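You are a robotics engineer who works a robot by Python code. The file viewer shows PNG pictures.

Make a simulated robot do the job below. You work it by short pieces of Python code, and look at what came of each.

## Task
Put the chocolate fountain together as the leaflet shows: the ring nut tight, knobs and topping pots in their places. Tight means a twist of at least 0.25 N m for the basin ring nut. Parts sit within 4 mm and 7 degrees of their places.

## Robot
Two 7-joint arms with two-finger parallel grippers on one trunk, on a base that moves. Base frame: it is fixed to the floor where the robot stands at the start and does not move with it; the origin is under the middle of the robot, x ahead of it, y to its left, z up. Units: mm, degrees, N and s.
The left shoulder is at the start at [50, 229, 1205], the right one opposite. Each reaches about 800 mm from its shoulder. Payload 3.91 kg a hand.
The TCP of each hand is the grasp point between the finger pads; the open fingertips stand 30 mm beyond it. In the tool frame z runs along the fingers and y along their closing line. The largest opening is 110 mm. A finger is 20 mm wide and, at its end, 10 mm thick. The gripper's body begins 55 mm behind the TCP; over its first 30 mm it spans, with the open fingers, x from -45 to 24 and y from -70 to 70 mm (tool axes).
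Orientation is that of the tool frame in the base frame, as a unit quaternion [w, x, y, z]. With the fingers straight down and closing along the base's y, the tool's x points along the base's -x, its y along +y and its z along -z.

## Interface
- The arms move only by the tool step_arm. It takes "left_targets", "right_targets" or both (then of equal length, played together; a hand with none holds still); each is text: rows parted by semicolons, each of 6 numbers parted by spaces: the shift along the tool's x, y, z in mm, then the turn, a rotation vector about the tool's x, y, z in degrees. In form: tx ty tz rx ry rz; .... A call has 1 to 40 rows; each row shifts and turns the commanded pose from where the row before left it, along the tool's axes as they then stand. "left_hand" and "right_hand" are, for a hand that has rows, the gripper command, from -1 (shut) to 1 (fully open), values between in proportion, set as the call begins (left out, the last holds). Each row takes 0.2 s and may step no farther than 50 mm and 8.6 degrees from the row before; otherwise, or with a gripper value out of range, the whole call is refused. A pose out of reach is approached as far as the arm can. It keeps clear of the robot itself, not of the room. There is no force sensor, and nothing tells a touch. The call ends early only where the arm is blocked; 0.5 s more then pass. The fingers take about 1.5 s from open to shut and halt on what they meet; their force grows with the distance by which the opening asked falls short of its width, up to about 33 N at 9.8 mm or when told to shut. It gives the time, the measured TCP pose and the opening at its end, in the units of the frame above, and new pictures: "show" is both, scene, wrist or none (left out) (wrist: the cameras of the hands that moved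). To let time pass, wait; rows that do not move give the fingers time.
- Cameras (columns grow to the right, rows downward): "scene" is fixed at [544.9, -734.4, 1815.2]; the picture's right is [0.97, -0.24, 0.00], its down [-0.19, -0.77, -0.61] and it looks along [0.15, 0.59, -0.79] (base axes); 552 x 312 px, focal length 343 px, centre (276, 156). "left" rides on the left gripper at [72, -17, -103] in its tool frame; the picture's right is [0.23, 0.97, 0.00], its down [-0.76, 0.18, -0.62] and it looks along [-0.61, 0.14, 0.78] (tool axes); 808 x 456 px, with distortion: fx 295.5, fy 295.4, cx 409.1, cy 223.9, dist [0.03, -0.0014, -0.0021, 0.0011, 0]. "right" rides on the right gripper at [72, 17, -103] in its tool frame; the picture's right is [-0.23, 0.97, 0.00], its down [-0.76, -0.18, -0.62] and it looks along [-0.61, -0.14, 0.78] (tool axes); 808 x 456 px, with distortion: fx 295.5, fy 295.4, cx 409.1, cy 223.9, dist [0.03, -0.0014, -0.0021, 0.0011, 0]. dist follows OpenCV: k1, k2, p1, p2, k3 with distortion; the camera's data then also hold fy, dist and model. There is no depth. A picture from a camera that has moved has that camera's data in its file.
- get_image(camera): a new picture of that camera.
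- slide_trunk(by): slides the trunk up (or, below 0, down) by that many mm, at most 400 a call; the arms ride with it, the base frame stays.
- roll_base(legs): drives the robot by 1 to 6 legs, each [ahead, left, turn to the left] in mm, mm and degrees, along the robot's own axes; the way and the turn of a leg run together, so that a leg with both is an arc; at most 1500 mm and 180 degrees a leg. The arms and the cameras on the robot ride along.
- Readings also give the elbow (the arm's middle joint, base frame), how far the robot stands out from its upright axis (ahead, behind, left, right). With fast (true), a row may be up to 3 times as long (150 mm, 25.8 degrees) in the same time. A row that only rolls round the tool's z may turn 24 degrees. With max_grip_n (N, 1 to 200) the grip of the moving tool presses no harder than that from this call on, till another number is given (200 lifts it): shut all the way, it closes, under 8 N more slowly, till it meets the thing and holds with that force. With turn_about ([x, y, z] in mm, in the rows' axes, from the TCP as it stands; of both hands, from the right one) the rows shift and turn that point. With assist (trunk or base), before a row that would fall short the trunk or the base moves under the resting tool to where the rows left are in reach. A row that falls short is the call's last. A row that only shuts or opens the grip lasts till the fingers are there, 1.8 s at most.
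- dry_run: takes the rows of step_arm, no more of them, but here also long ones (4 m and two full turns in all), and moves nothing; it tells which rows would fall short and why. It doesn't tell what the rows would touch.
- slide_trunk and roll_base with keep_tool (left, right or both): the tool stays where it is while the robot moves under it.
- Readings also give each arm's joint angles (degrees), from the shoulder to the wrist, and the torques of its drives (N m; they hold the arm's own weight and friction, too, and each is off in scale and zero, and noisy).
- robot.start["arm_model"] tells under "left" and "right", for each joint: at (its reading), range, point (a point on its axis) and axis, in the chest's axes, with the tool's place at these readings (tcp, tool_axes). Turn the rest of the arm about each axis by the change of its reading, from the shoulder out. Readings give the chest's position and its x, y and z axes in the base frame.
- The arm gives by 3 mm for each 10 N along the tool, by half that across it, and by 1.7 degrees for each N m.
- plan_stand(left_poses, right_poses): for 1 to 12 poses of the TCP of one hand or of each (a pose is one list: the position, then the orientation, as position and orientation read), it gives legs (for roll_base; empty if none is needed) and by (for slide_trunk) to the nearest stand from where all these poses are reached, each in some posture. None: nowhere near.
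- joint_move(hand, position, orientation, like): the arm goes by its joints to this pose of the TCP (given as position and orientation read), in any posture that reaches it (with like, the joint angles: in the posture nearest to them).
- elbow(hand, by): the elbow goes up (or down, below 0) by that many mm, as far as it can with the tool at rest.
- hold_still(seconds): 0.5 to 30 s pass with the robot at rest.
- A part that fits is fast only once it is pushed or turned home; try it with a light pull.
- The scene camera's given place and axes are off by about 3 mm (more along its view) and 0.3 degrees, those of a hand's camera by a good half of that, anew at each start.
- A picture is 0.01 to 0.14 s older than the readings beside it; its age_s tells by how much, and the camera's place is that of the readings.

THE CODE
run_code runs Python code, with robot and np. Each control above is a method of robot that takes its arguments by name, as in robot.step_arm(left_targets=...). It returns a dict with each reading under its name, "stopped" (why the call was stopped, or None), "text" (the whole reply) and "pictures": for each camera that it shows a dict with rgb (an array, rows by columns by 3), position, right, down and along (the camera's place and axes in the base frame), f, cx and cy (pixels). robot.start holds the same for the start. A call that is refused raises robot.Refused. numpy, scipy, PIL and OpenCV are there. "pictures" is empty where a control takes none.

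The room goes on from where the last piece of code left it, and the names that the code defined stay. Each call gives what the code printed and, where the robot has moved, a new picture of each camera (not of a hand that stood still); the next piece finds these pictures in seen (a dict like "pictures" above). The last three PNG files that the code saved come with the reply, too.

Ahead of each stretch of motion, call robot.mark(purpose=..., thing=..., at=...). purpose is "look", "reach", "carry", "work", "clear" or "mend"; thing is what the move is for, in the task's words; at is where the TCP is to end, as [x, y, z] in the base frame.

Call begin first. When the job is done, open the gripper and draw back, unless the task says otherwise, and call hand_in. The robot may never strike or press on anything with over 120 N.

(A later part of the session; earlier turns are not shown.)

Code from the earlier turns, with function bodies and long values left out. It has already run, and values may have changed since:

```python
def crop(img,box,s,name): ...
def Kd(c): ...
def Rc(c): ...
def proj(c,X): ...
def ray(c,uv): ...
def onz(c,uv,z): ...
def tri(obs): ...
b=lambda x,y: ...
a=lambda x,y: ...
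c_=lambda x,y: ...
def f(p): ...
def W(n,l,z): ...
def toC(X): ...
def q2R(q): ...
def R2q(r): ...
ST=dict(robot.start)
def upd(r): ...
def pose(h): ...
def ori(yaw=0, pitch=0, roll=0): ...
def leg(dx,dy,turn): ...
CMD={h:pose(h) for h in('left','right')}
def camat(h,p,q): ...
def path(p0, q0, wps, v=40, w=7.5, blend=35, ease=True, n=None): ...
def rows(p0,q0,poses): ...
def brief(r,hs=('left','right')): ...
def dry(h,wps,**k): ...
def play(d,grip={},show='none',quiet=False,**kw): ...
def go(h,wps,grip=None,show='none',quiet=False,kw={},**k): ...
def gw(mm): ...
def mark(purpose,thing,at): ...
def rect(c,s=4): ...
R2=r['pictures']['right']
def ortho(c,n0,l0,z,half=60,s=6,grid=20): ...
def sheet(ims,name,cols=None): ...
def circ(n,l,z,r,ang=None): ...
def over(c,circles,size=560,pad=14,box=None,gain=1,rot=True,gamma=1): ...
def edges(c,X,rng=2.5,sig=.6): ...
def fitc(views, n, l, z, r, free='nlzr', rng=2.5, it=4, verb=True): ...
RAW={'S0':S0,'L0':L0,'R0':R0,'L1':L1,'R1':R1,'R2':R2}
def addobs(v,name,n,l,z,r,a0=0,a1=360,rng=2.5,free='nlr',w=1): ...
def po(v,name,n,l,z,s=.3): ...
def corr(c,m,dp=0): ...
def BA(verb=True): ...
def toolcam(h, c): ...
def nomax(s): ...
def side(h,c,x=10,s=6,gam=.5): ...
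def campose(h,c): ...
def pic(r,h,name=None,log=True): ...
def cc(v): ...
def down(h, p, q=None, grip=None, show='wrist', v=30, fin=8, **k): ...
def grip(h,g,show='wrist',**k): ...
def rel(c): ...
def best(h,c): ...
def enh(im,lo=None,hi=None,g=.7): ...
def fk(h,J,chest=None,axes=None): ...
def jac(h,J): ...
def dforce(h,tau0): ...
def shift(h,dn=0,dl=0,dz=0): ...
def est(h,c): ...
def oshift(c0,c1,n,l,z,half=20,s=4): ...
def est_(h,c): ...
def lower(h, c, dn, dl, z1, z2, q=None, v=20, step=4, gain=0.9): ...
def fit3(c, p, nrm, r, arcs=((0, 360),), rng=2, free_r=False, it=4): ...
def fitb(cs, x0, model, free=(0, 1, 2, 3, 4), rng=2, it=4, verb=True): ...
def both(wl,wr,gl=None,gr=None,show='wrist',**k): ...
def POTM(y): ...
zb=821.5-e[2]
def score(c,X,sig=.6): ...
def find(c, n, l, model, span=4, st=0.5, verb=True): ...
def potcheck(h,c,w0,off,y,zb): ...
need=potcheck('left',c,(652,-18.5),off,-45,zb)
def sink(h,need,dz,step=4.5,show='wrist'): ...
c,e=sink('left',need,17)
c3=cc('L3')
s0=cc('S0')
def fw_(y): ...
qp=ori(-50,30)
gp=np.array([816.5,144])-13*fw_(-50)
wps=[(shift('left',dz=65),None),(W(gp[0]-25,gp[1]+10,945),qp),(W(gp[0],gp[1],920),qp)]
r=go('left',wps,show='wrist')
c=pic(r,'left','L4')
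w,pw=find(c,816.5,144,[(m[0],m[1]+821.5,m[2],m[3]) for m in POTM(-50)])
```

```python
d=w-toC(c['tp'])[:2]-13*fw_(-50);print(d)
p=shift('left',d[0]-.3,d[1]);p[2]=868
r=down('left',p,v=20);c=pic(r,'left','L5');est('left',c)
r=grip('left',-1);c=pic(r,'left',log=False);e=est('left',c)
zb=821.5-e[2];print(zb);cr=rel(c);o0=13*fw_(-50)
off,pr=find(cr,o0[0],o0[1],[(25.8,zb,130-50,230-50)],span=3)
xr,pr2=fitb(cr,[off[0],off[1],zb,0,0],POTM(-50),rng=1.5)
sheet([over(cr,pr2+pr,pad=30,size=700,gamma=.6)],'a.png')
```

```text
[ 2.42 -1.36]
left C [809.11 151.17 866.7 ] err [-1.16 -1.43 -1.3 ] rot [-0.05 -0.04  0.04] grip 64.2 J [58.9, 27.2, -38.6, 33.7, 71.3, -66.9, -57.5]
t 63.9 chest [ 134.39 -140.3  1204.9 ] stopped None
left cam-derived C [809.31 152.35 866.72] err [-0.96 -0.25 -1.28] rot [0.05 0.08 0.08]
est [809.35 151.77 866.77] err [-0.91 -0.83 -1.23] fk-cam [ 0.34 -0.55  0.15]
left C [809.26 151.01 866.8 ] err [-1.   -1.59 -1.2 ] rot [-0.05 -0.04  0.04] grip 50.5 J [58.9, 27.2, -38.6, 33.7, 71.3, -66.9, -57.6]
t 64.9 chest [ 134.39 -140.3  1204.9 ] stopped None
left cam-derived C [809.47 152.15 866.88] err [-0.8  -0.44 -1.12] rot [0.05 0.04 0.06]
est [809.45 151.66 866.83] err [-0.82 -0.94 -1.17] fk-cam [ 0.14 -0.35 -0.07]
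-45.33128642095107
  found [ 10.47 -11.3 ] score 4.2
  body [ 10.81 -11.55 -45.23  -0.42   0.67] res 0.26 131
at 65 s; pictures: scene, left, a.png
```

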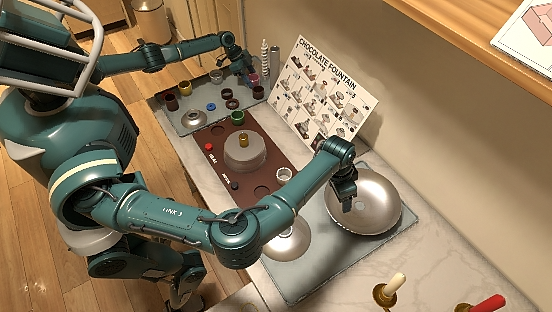

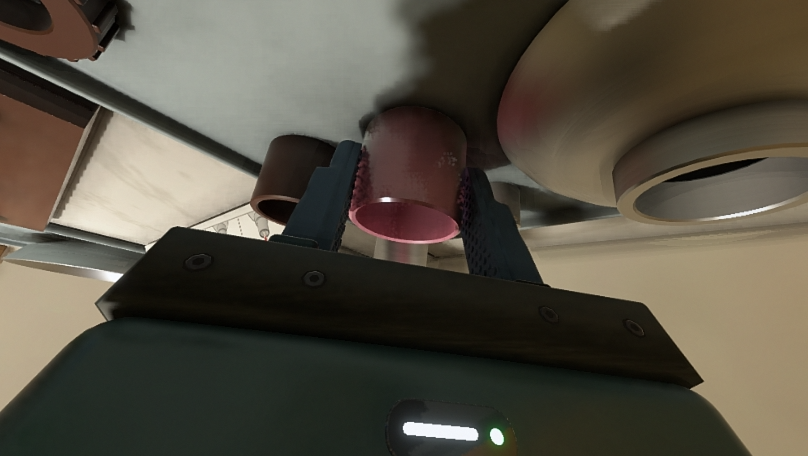

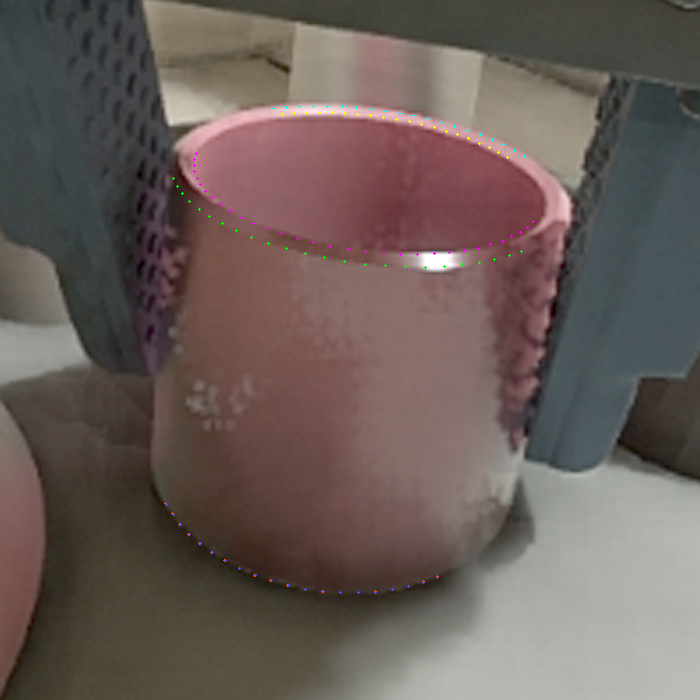

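```python
zb=821.2-e[2]
T=np.array([561.2,-18.2])-off
mark('carry','pink topping pot',W(T[0],T[1],873))
wps=[(shift('left',-8,4,78),None),(W(T[0]+15,T[1]+25,945),None),(W(T[0],T[1],903),None)]
r=go('left',wps,show='wrist',blend=45);c=pic(r,'left','L6');cr=rel(c);e=est('left',c)
off,pr=find(cr,off[0],off[1],[(25.8,zb,130-50,230-50)],span=2)
xr,pr2=fitb(cr,[off[0],off[1],zb,0,0],POTM(-50),rng=1.5)
w,pw=find(c,561.2,-18.2,[(26.6,837,105-50,255-50)])
print('need',w-toC(c['tp'])[:2]-off)
sheet([over(cr,pr2+pr,pad=30,size=700,gamma=.6),over(c,pw,pad=20,size=700,gamma=.6)],'a.png')
```

```text
left C [551.87  -9.51 902.  ] err [ 1.14 -2.61 -1.  ] rot [0.02 0.05 0.03] grip 50.5 J [26.8, 49.1, -44.6, 123.1, 50.4, -71.3, 7.6]
t 67.6 chest [ 135.47 -139.93 1204.9 ] stopped None
left cam-derived C [550.05  -8.4  902.05] err [-0.68 -1.51 -0.95] rot [-0.03 -0.   -0.02]
est [551.48  -8.64 902.02] err [ 0.75 -1.75 -0.98] fk-cam [ 2.47  0.38 -0.03]
  found [ 10.76 -11.57] score 7.3
  body [ 11.15 -11.94 -45.8   -0.24   0.31] res 0.19 113
  found [562.4  -19.07] score 5.3
need [1.58 0.9 ]
at 68 s; pictures: scene, left, a.png
```

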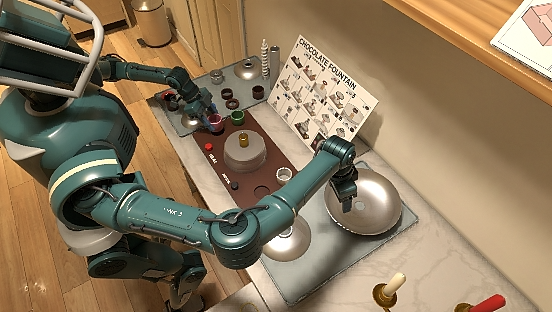

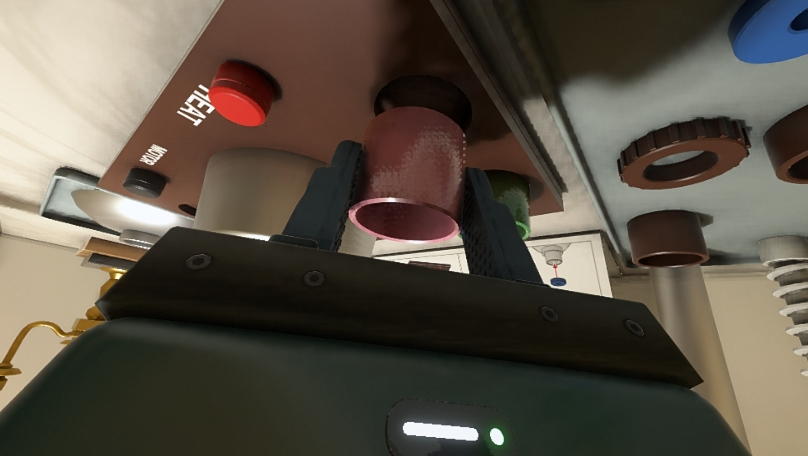

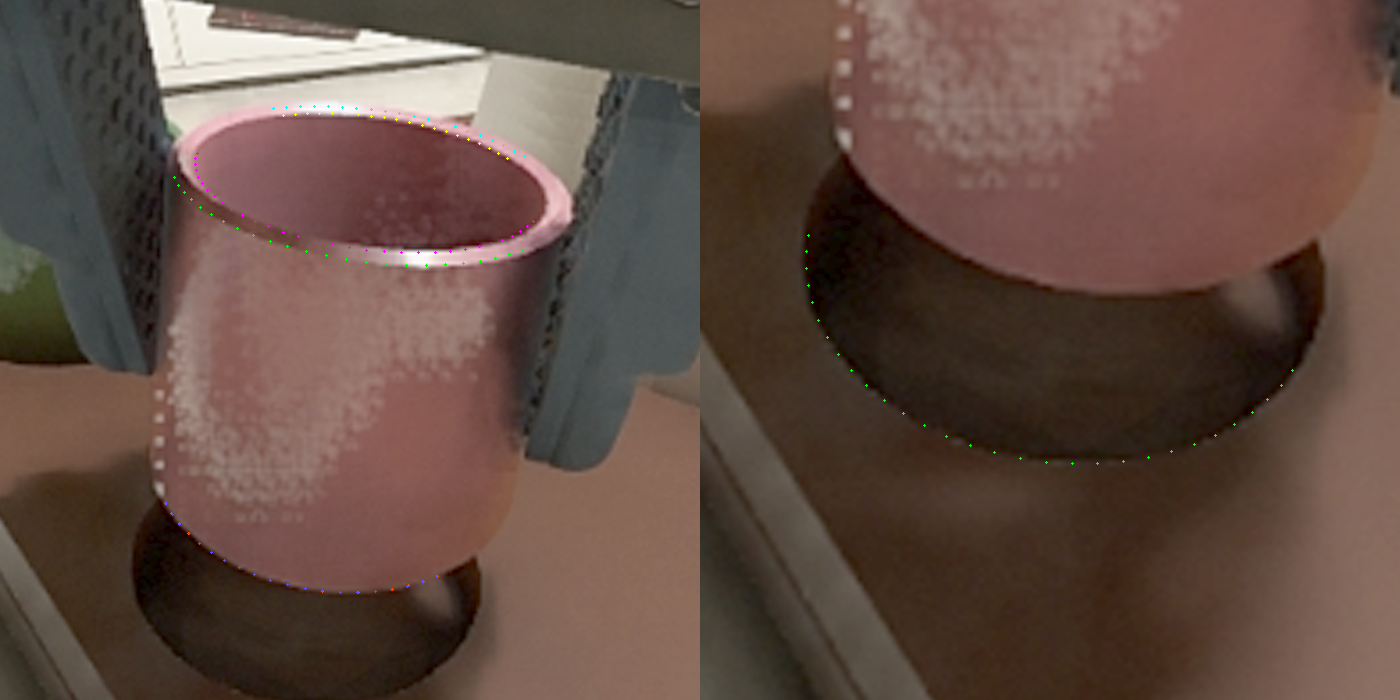

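```python
q=CMD['left'][1]
r=play({'left':[(shift('left',1.4,.9,-8),q),(shift('left',1.4,.9,-16),q)]},show='wrist');c=pic(r,'left',log=False);e=est('left',c)
c['position']=c['position']+[0,0,e[2]-c['tp'][2]];c['tp']=c['tp']+[0,0,e[2]-c['tp'][2]]
need=potcheck('left',c,(562.2,-18.7),off,-50,zb)
```

```text
left C [552.53  -7.3  888.  ] err [ 0.4 -1.3  1. ] rot [-0.01 -0.1  -0.21] grip 50.5 J [25.6, 48.8, -45.2, 121.3, 49.3, -69.1, 6.4]
t 68.3 chest [ 135.44 -140.03 1204.9 ] stopped None
left cam-derived C [553.86  -6.32 886.78] err [ 1.73 -0.32 -0.22] rot [-0.08  0.02  0.01]
est [553.79  -6.9  887.63] err [ 1.66 -0.9   0.63] fk-cam [ 1.11 -0.76  1.33]
  found [564.35 -18.88] score 3.8
need [-0.27 -0.99] foot z 841.9977897280929
at 68 s; pictures: scene, left, a.png
```

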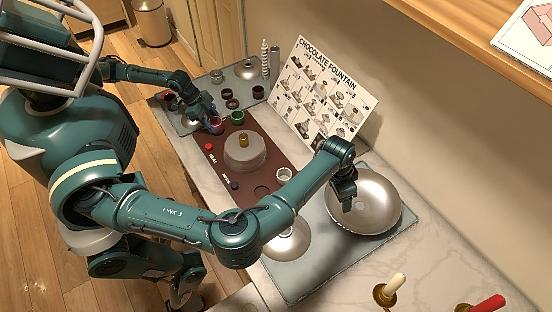

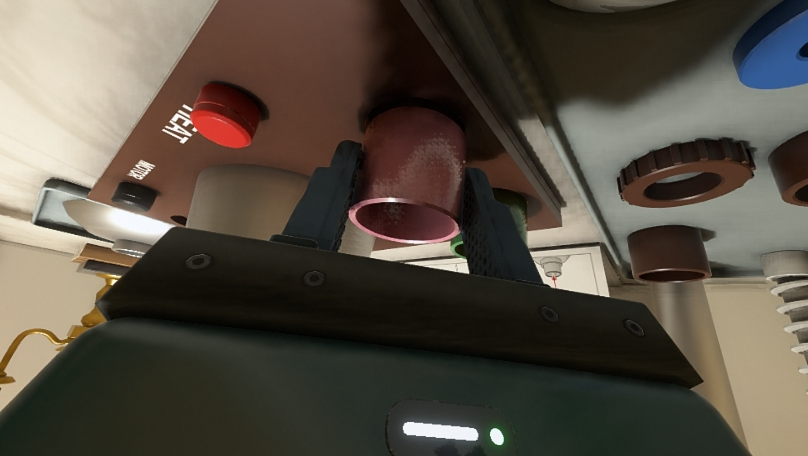

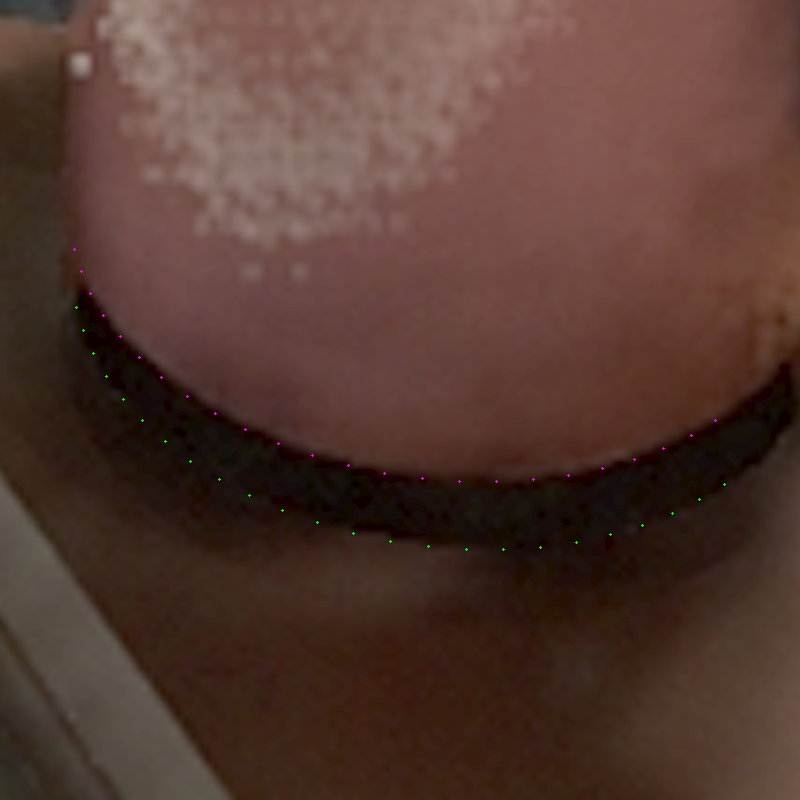

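```python
c,e=sink('left',(-.45,-.9),17)
print('foot',e[2]+zb)
```

```text
left C [553.15  -8.26 873.1 ] err [ 1.47 -1.36  3.1 ] rot [-0.17 -0.22  0.05] grip 50.5 J [24.2, 48.3, -46.0, 119.8, 47.7, -66.9, 5.7]
t 69.6 chest [ 135.5  -140.15 1204.9 ] stopped None
left cam-derived C [552.97  -7.32 871.48] err [ 1.28 -0.43  1.48] rot [-0.23 -0.25  0.01]
est [553.64  -7.94 872.61] err [ 1.96 -1.04  2.61] fk-cam [ 1.83 -0.91  1.76]
hand pushes: F [ 0.09 -3.09 -1.27] M [ 1.08  0.7  -0.03]
foot 826.9746134550486
at 70 s; pictures: scene, left
```

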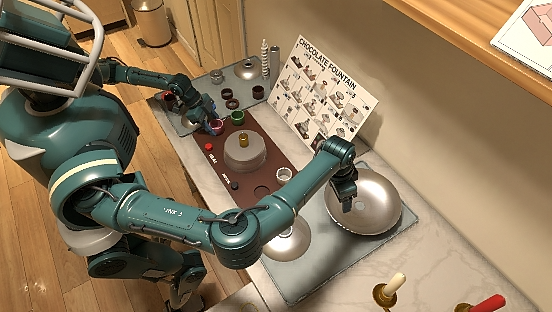

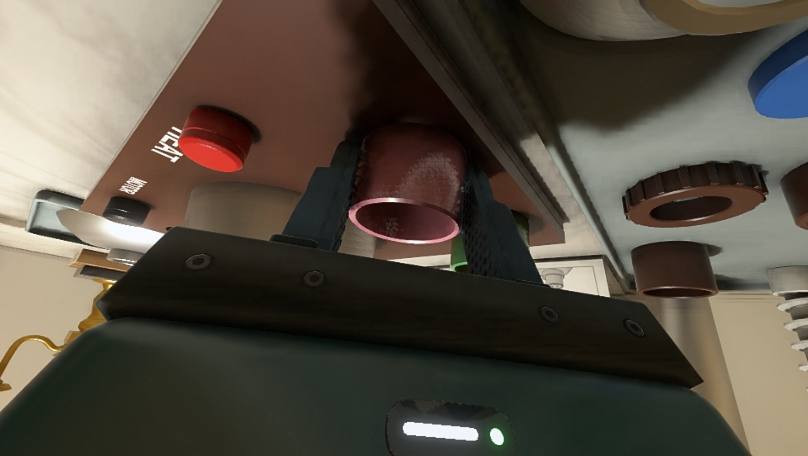

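```python
mark('clear','pink topping pot',W(545,0,940))
r=play({'left':[(shift('left',dz=1.5),CMD['left'][1])]},quiet=True)
r=grip('left',gw(72),show='none',quiet=True)
wps=[(shift('left',-8,10,75),None),(W(550,230,955),ori(-45)),(W(553,260,925),ori(-45))]
dry('left',wps+[(W(553,260,869),None),(W(553,260,960),None),(W(500,-180,985),None),(W(559,-342,950),ori(-60)),(W(559,-342,875),None)])
mark('reach','yellow topping pot',W(553,260,869))
r=go('left',wps,show='wrist');c=pic(r,'left','L7');est('left',c)
w,pw=find(c,553,260,[(m[0],m[1]+821.5,m[2],m[3]) for m in POTM(-45)])
sheet([over(c,pw,pad=40,size=700,gamma=.6)],'a.png')
```

```text
30 every row is in reach
left C [555.68 259.14 923.3 ] err [ 2.68 -0.86 -1.7 ] rot [-0.07  0.32  0.02] grip 72.2 J [31.7, 72.8, -37.6, 103.4, 74.9, -89.0, -18.7]
t 73.2 chest [ 135.34 -139.99 1204.9 ] stopped None
left cam-derived C [553.62 259.84 924.25] err [ 0.62 -0.16 -0.75] rot [-0.09  0.19  0.01]
est [555.25 259.3  923.98] err [ 2.25 -0.7  -1.02] fk-cam [ 2.8  -0.9   0.13]
  found [553.57 260.41] score 6.1
at 73 s; pictures: scene, left, a.png
```

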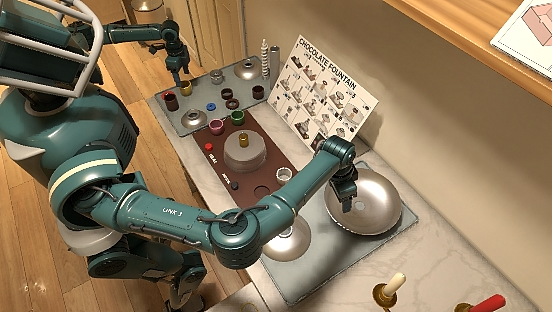

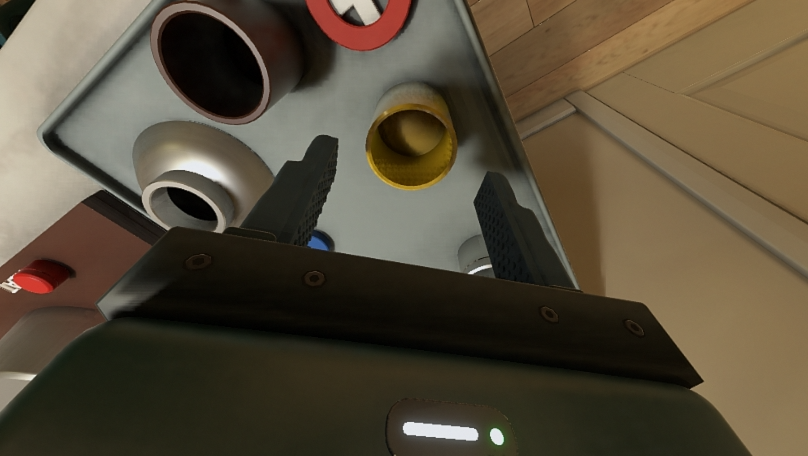

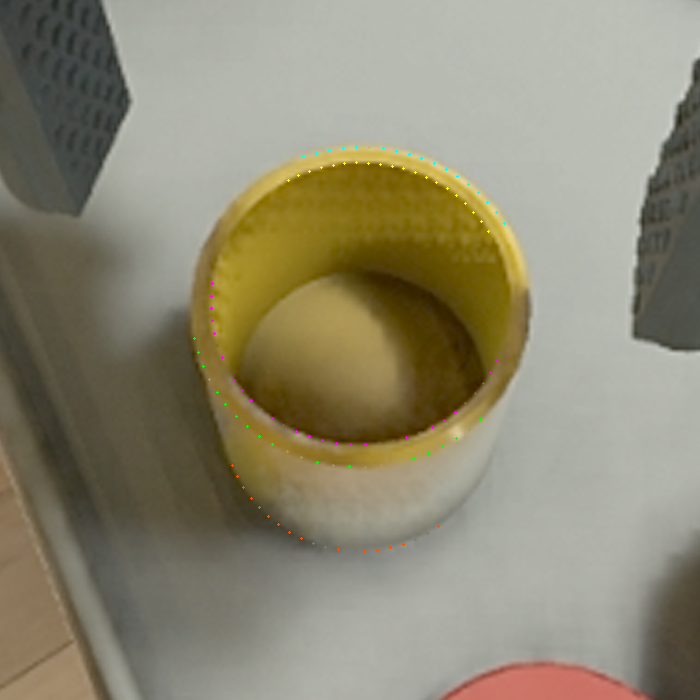

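```python
d=w-toC(c['tp'])[:2];p=shift('left',d[0],d[1]);p[2]=869.5
r=down('left',p,show='none')
r=grip('left',-1);c=pic(r,'left',log=False);e=est('left',c)
zb=821.2-e[2];print(zb)
mark('carry','yellow topping pot',W(559,-342,875))
wps=[(shift('left',-5,-10,100),None),(W(500,-180,985),ori(-52)),(W(552,-335,955),ori(-60)),(W(558.5,-341.5,905),None)]
r=go('left',wps,show='wrist',blend=60,v=45);c=pic(r,'left','L8');cr=rel(c);e=est('left',c)
off,pr=find(cr,0,0,[(25.8,zb,130-60,230-60)],span=3)
xr,pr2=fitb(cr,[off[0],off[1],zb,0,0],POTM(-60),rng=1.5)
w,pw=find(c,559.5,-342.6,[(26.6,837,120-60,240-60)])
print('need',w-toC(c['tp'])[:2]-off)
sheet([over(cr,pr2+pr,pad=30,size=700,gamma=.6),over(c,pw,pad=20,size=700,gamma=.6)],'a.png')
```

```text
left C [554.23 259.53 868.5 ] err [ 1.28 -1.04 -1.  ] rot [0.06 0.1  0.02] grip 72.2 J [27.3, 69.9, -40.3, 99.6, 70.4, -82.3, -19.8]
t 74.4 chest [ 135.47 -139.93 1204.9 ] stopped None
left C [554.14 259.56 868.5 ] err [ 1.19 -1.   -1.  ] rot [0.06 0.1  0.02] grip 50.4 J [27.3, 69.9, -40.3, 99.6, 70.4, -82.3, -19.8]
t 75.5 chest [ 135.34 -139.99 1204.9 ] stopped None
left cam-derived C [553.65 261.46 868.45] err [ 0.7   0.9  -1.05] rot [0.08 0.09 0.09]
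est [554.31 260.34 868.61] err [ 1.36 -0.23 -0.89] fk-cam [ 1.48 -1.48  0.44]
-47.41193984330653
left C [ 559.64 -339.73  907.2 ] err [1.14 1.77 2.2 ] rot [0.15 0.18 0.3 ] grip 50.4 J [73.3, -21.3, -88.0, 49.2, 72.9, -86.1, 14.0]
t 79.6 chest [ 135.47 -139.93 1204.7 ] stopped None
left cam-derived C [ 560.68 -338.52  907.  ] err [2.18 2.98 2.  ] rot [0.09 0.13 0.34]
est [ 560.75 -339.31  907.21] err [2.25 2.19 2.21] fk-cam [ 1.26 -1.15  0.42]
  found [ 1.39 -1.  ] score 7.3
  body [  1.62  -1.24 -47.73  -0.56   0.09] res 0.19 144
  found [ 560.93 -340.4 ] score 6.4
need [-1.14 -0.88]
at 80 s; pictures: scene, left, a.png
```

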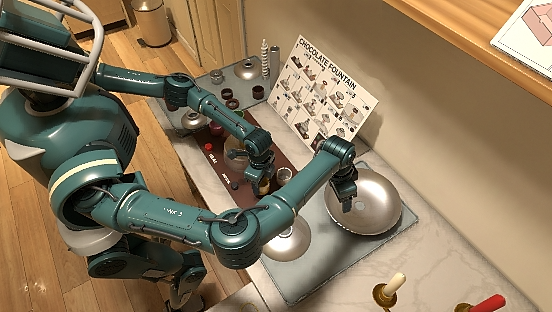

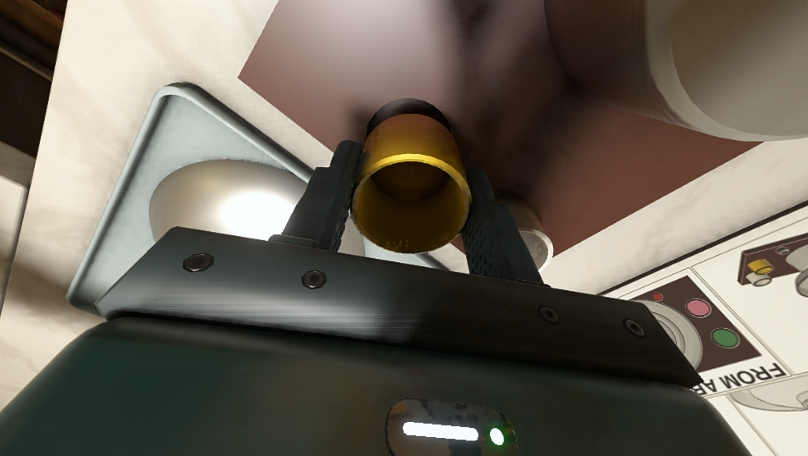

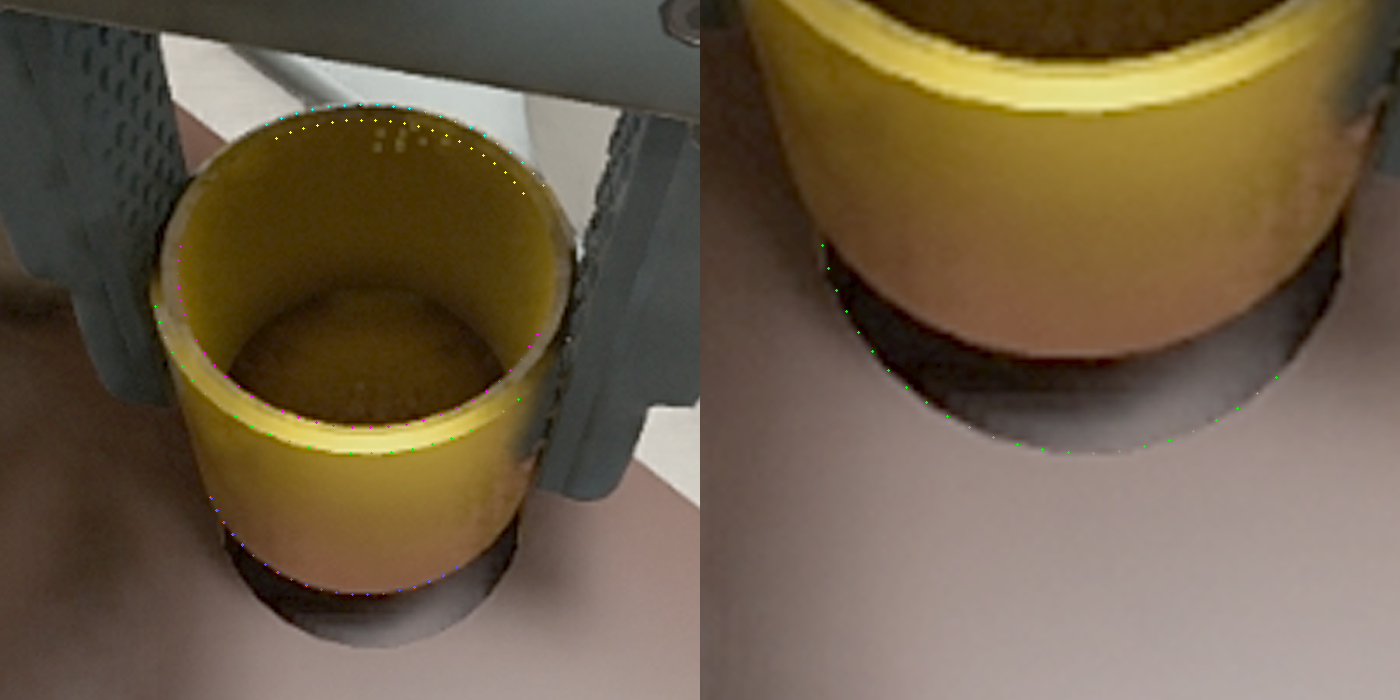

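```python
q=CMD['left'][1]
r=play({'left':[(shift('left',-1,-.8,-9),q),(shift('left',-1,-.8,-18),q)]},show='wrist');c=pic(r,'left',log=False);e=est('left',c)
need=potcheck('left',c,(560.5,-341),off,-60,zb)
if np.abs(need).max()<1.6:
    c,e=sink('left',need,e[2]+zb-825);print('foot',e[2]+zb)
```

```text
left C [ 557.32 -343.37  887.9 ] err [-0.18 -1.07  0.9 ] rot [0.16 0.02 0.15] grip 50.4 J [71.3, -22.6, -89.0, 46.5, 71.8, -84.3, 13.1]
t 80.4 chest [ 135.44 -140.03 1204.7 ] stopped None
left cam-derived C [ 557.82 -341.12  889.19] err [0.32 1.18 2.19] rot [0.04 0.08 0.23]
est [ 558.26 -342.52  888.63] err [ 0.76 -0.22  1.63] fk-cam [ 1.82 -1.94 -0.4 ]
  found [ 560.82 -339.92] score 8.2
need [1.62 2.2 ] foot z 841.7814640983387
at 80 s; pictures: scene, left, a.png
```

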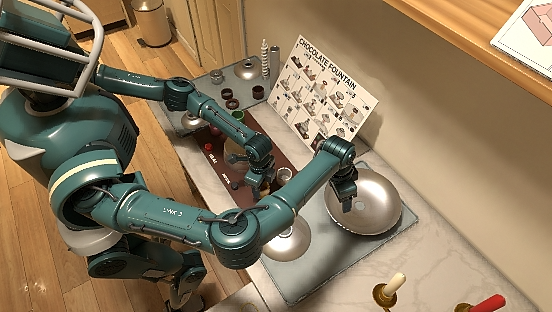

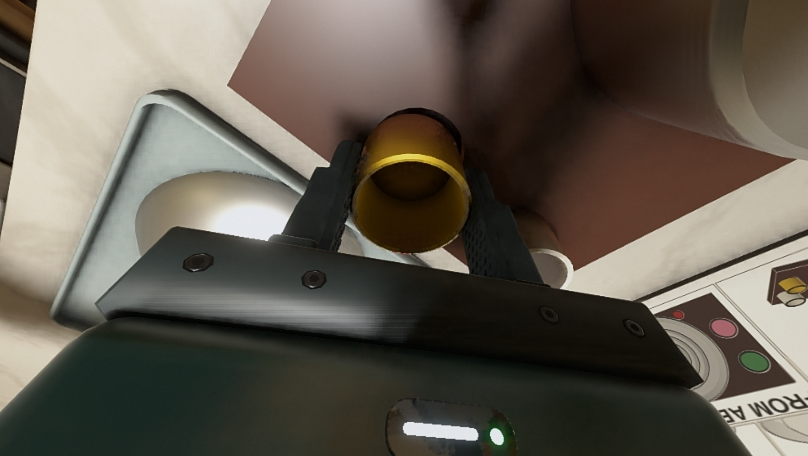

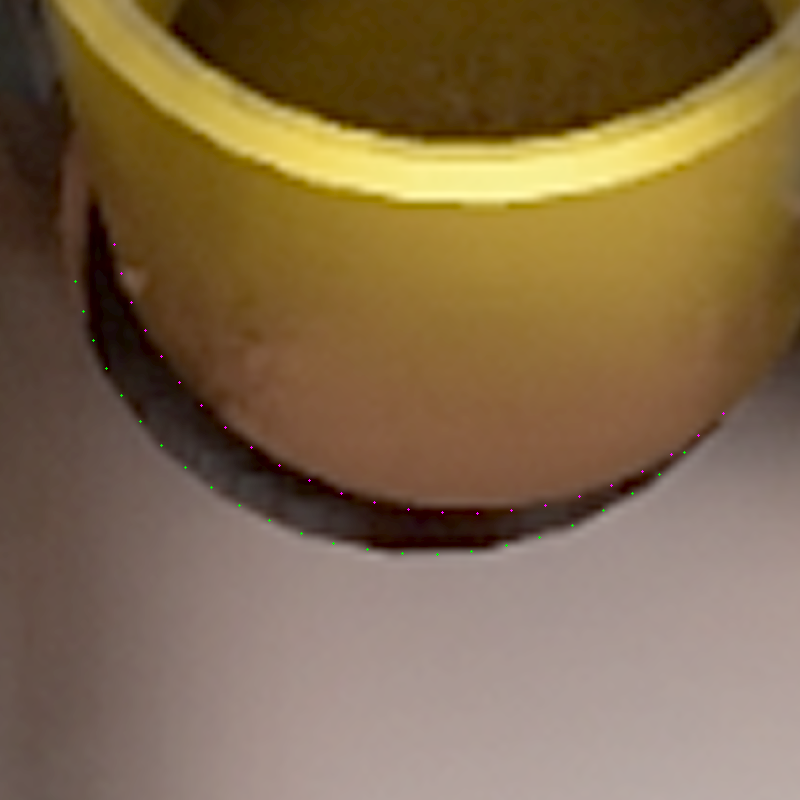

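```python
r=play({'left':[(shift('left',need[0]*.75,need[1]*.75,-1),q)]},show='wrist');c=pic(r,'left',log=False);e=est('left',c)
need=potcheck('left',c,(560.5,-341),off,-60,zb)
if np.abs(need).max()<1.2:
    c,e=sink('left',need*.8,e[2]+zb-825);print('foot',e[2]+zb)
```

```text
left C [ 558.27 -341.26  887.7 ] err [-0.45 -0.61  1.7 ] rot [0.07 0.09 0.3 ] grip 50.4 J [71.2, -22.3, -88.9, 46.8, 71.7, -84.2, 13.0]
t 80.8 chest [ 135.47 -139.93 1204.7 ] stopped None
left cam-derived C [ 559.23 -340.22  888.05] err [0.51 0.43 2.05] rot [0.14 0.02 0.23]
est [ 559.25 -341.18  887.99] err [ 0.54 -0.53  1.99] fk-cam [ 1.03 -1.83  0.19]
  found [ 560.86 -340.84] score 8.8
need [0.24 0.38] foot z 840.6369707481581
left C [ 559.09 -341.02  874.9 ] err [ 0.19 -0.67  4.48] rot [ 0.09 -0.07  0.15] grip 50.4 J [69.7, -22.9, -89.5, 44.7, 70.8, -82.8, 12.0]
t 82.0 chest [ 132.94 -140.22 1205.5 ] stopped None
left cam-derived C [ 558.62 -340.89  875.45] err [-0.29 -0.55  5.03] rot [ 0.04 -0.09  0.21]
est [ 558.98 -341.29  875.21] err [ 0.08 -0.95  4.8 ] fk-cam [ 0.62 -1.08 -0.16]
hand pushes: F [  4.13  -9.06 -15.12] M [ 1.38  0.53 -0.02]
foot 827.8011712177179
at 82 s; pictures: scene, left, a.png
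```

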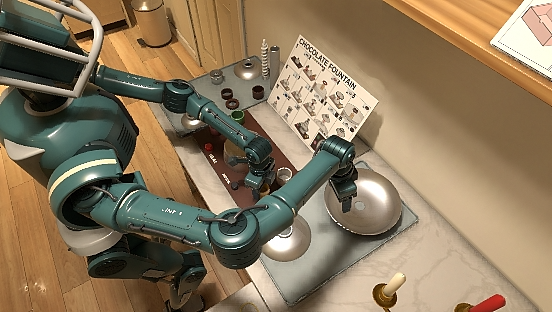

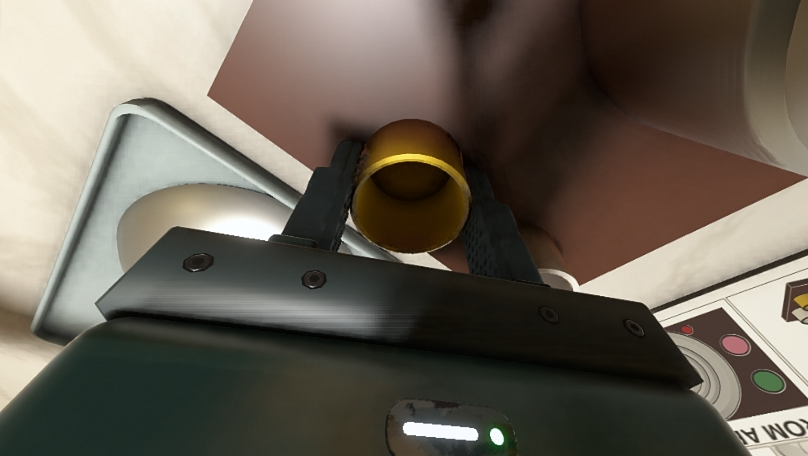

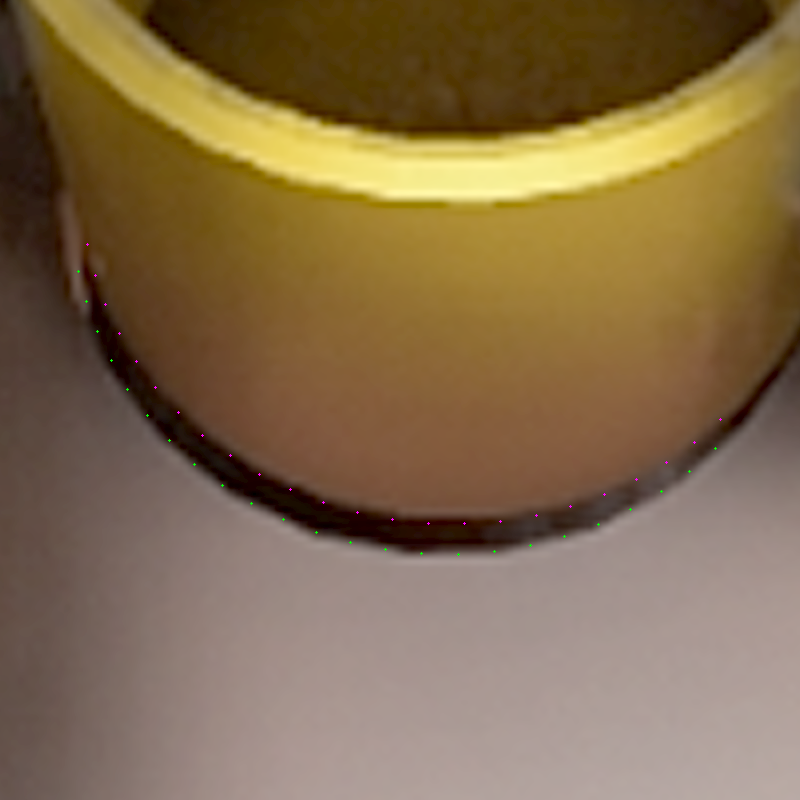

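```python
mark('clear','yellow topping pot',W(552,-335,950))
r=play({'left':[(shift('left',dz=2.5),CMD['left'][1])]},quiet=True)
r=grip('left',gw(70),show='none',quiet=True)
wps=[(shift('left',-3,3,85),None),(W(500,-180,985),ori(-52)),(W(480,250,965),ori(-45)),(W(476,275,905),ori(-45))]
dry('left',wps+[(W(477,274.5,857),None)])
mark('reach','red seal ring',W(477,274.5,858))
r=go('left',wps,show='wrist',blend=60,v=45);c=pic(r,'left','L9');est('left',c)
w,pw=find(c,477,274.5,[(28,833,0,360)])
f=fitc([c,cc('L0'),cc('L1'),(cc('L7'),-90,60)],w[0],w[1],833,28)
sheet([over(c,[f],pad=40,size=800,gamma=.7),over(cc('L7'),[f],pad=20,size=800,gamma=.7)],'a.png')
```

```text
21 every row is in reach
left C [477.72 271.74 903.4 ] err [ 1.72 -3.26 -1.6 ] rot [ 0.    0.   -0.12] grip 69.4 J [57.3, 91.0, -80.1, 116.3, 79.9, -69.4, -15.0]
t 87.4 chest [ 133.94 -140.99 1207.  ] stopped None
left cam-derived C [476.1  274.06 904.3 ] err [ 0.1  -0.94 -0.7 ] rot [ 0.01 -0.1  -0.13]
est [477.01 272.37 903.72] err [ 1.01 -2.63 -1.28] fk-cam [ 1.12 -2.76 -0.83]
  found [478.18 274.89] score 5.9
  fit n 477.5 l 274.8 z 833.2 r 28.18 res [(90, 0.38), (90, 0.24), (90, 0.23), (33, 0.13)]
at 87 s; pictures: scene, left, a.png
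```

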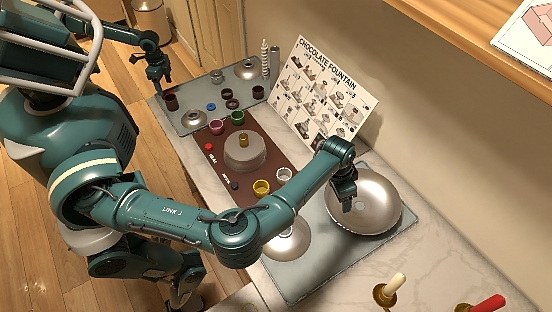

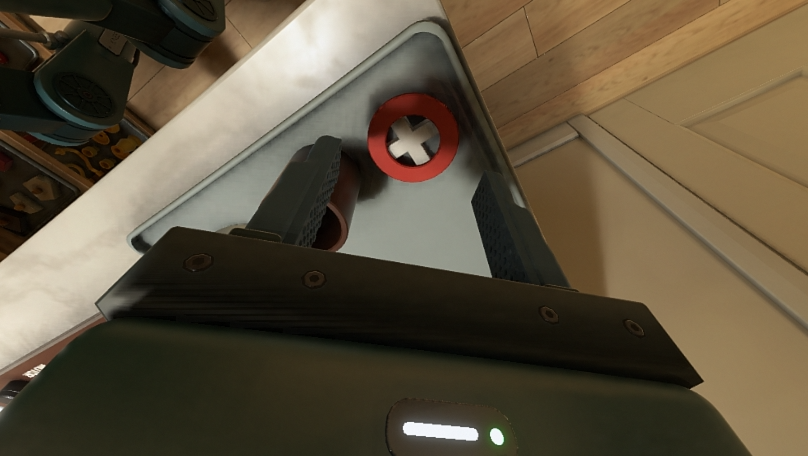

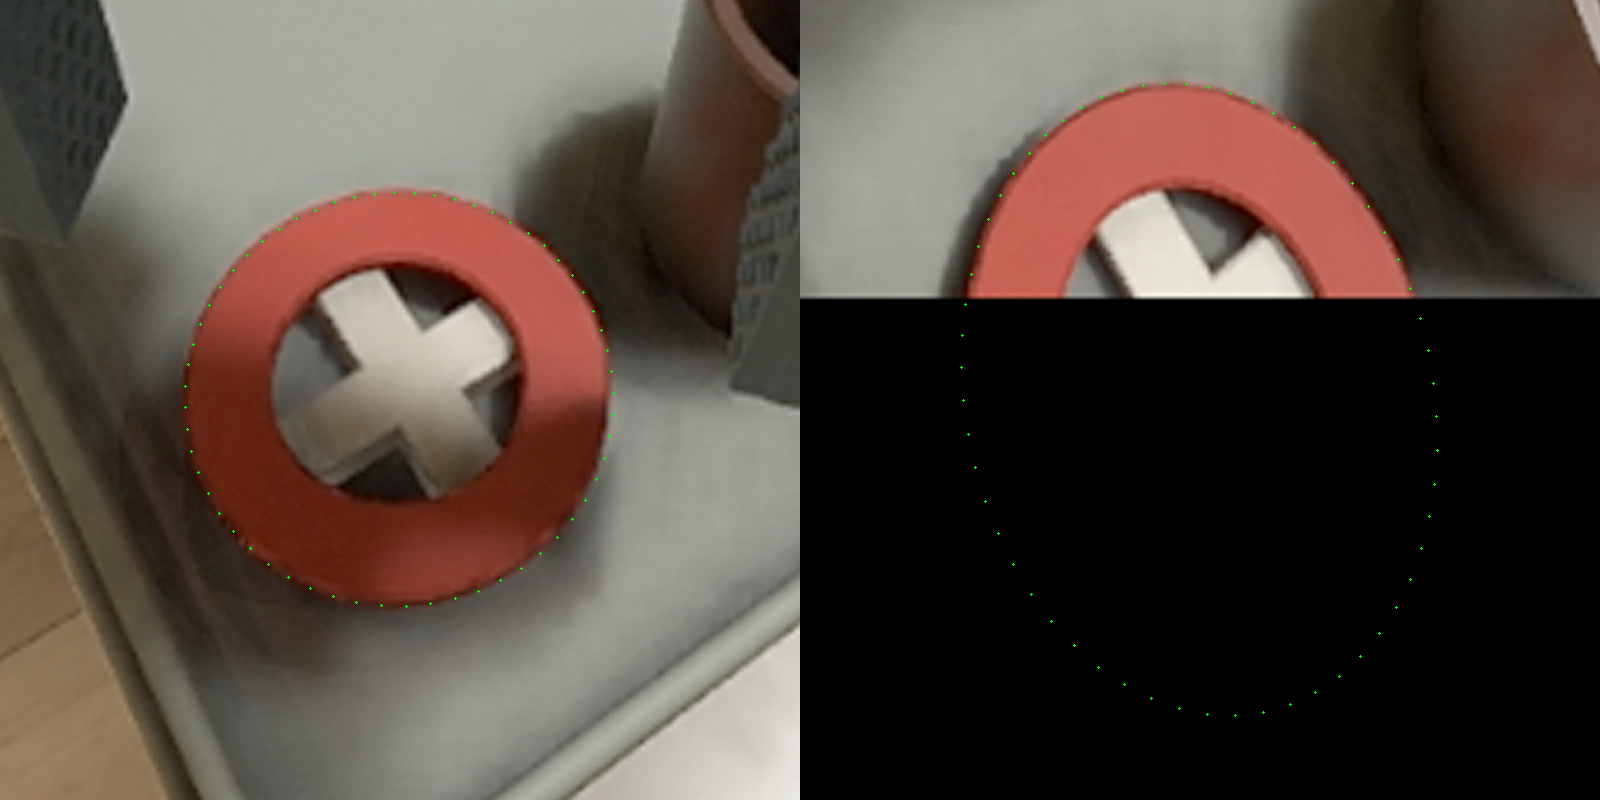

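```python
fi=fitc([c],w[0],w[1],832.5,16.5,'nlr',rng=1.5)
d=w-toC(c['tp'])[:2]-.7*fw_(-45);p=shift('left',d[0],d[1]);p[2]=858.3
r=down('left',p,v=20);c=pic(r,'left');e=est('left',c)
r=grip('left',-1,max_grip_n=15);c=pic(r,'left',log=False);e=est('left',c)
zb=833-e[2];print(zb)
cr=rel(c);off,pr=find(cr,0,0,[(28.1,zb,-45-50,-45+50),(28.1,zb,130-45,230-45),(16.5,zb,130-45,230-45)],span=3)
sheet([over(cr,pr,pad=40,size=800,gamma=.7)],'a.png')
```

```text
fit n 478.1 l 274.8 z 832.5 r 16.60 res [(90, 0.25)]
left C [476.37 272.74 863.2 ] err [-1.22 -3.59  4.9 ] rot [ 0.97 -0.61  0.13] grip 69.0 J [53.1, 87.8, -82.8, 113.0, 74.8, -63.4, -13.0]
t 88.6 chest [ 132.35 -141.29 1207.4 ] stopped None
left cam-derived C [477.05 273.6  862.16] err [-0.54 -2.73  3.86] rot [ 0.94 -0.7   0.07]
est [476.71 273.42 862.77] err [-0.88 -2.91  4.47] fk-cam [-0.33  0.31  0.78]
left C [481.14 275.21 861.7 ] err [ 3.55 -1.11  3.4 ] rot [ 1.49 -1.07  0.25] grip 54.7 J [53.1, 87.6, -82.6, 112.7, 74.3, -63.4, -12.7]
t 90.0 chest [ 132.74 -141.1  1207.1 ] stopped None
left cam-derived C [481.32 275.52 863.48] err [ 3.73 -0.8   5.18] rot [ 1.41 -1.07  0.3 ]
est [480.84 275.45 862.64] err [ 3.25 -0.87  4.34] fk-cam [-1.24  0.1  -0.74]
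-29.639235275893952
  found [ 3.29 -0.3 ] score 4.8
at 90 s; pictures: scene, left, a.png
```

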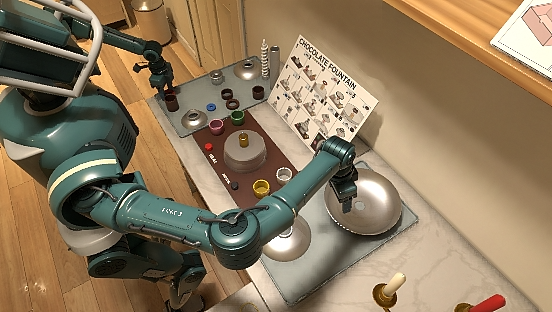

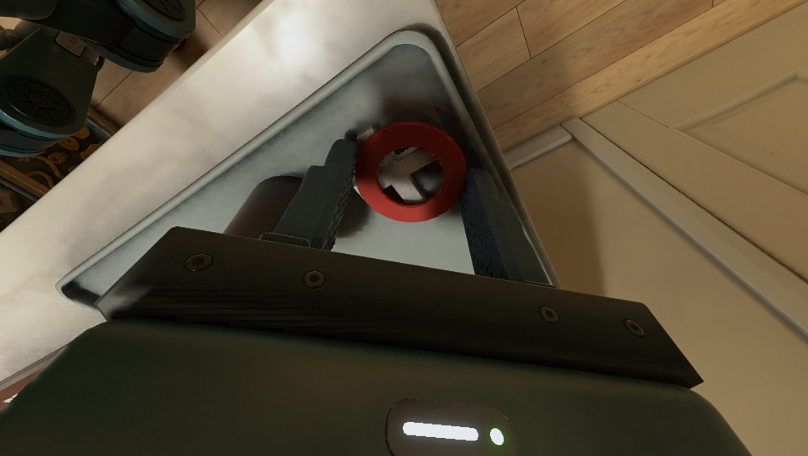

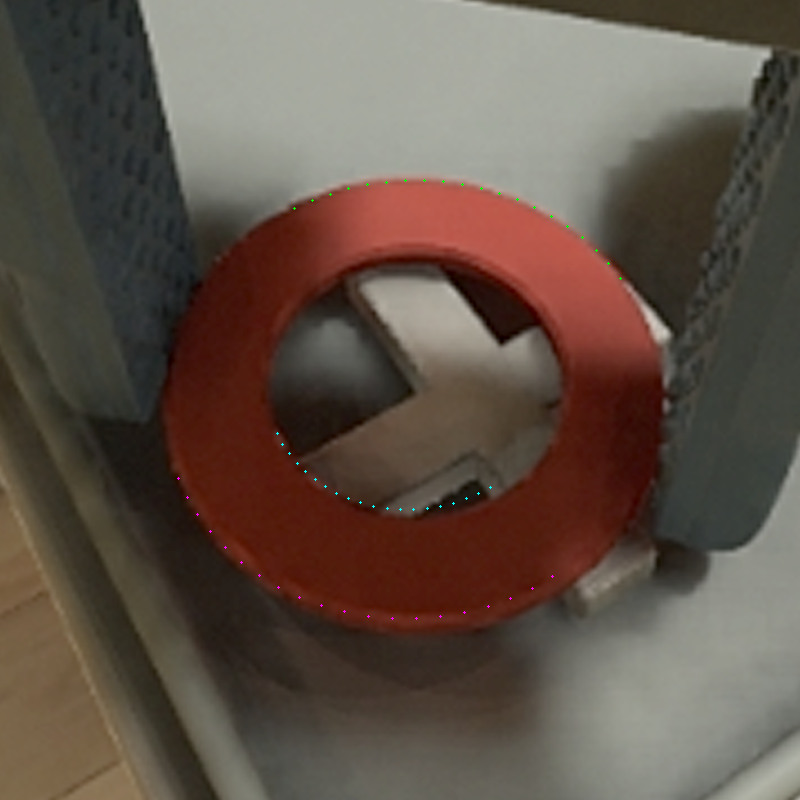

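```python
RAW['L10']=r['pictures']['left']
RING=[(28.1,0,-45-70,-45+70),(28.1,-2,110-45,250-45),(16.6,0,0,360)]
xr,pr=fitb(cr,[1,0,-27,0,0],RING,rng=3,it=6)
print(toC(c['tp'])+xr[:3])
def fingers(p,q,wd):
    o=[]
    for s in(1,-1):
        o.append(p+q.apply([[x,s*(wd/2+y),30] for x in np.linspace(-10,10,5) for y in(0,5,10)]))
    return o
sheet([over(cr,pr,pad=40,size=700,gamma=.6),enh(ortho(c,480,285,833,55,6.4,10)),enh(ortho(cc('L9'),480,285,833,55,6.4,10)),enh(ortho(cc('L1'),480,285,833,55,6.4,10)),enh(ortho(cc('L7'),500,285,833,55,6.4,10)),enh(ortho(cc('R0'),520,285,833,55,6.4,10))],'a.png',3)
for f_ in fingers(c['tp'],c['tq'],54.7): print(toC(f_).min(0),toC(f_).max(0))
```

```text
body [  1.55  -0.17 -27.47  -2.09  -3.19] res 0.08 157
[482.87 275.36 836.  ]
[494.   288.66 834.29] [515.25 309.83 834.68]
[448.51 242.7  832.3 ] [469.76 263.87 832.69]
at 90 s; pictures: none, as the robot has not moved
```

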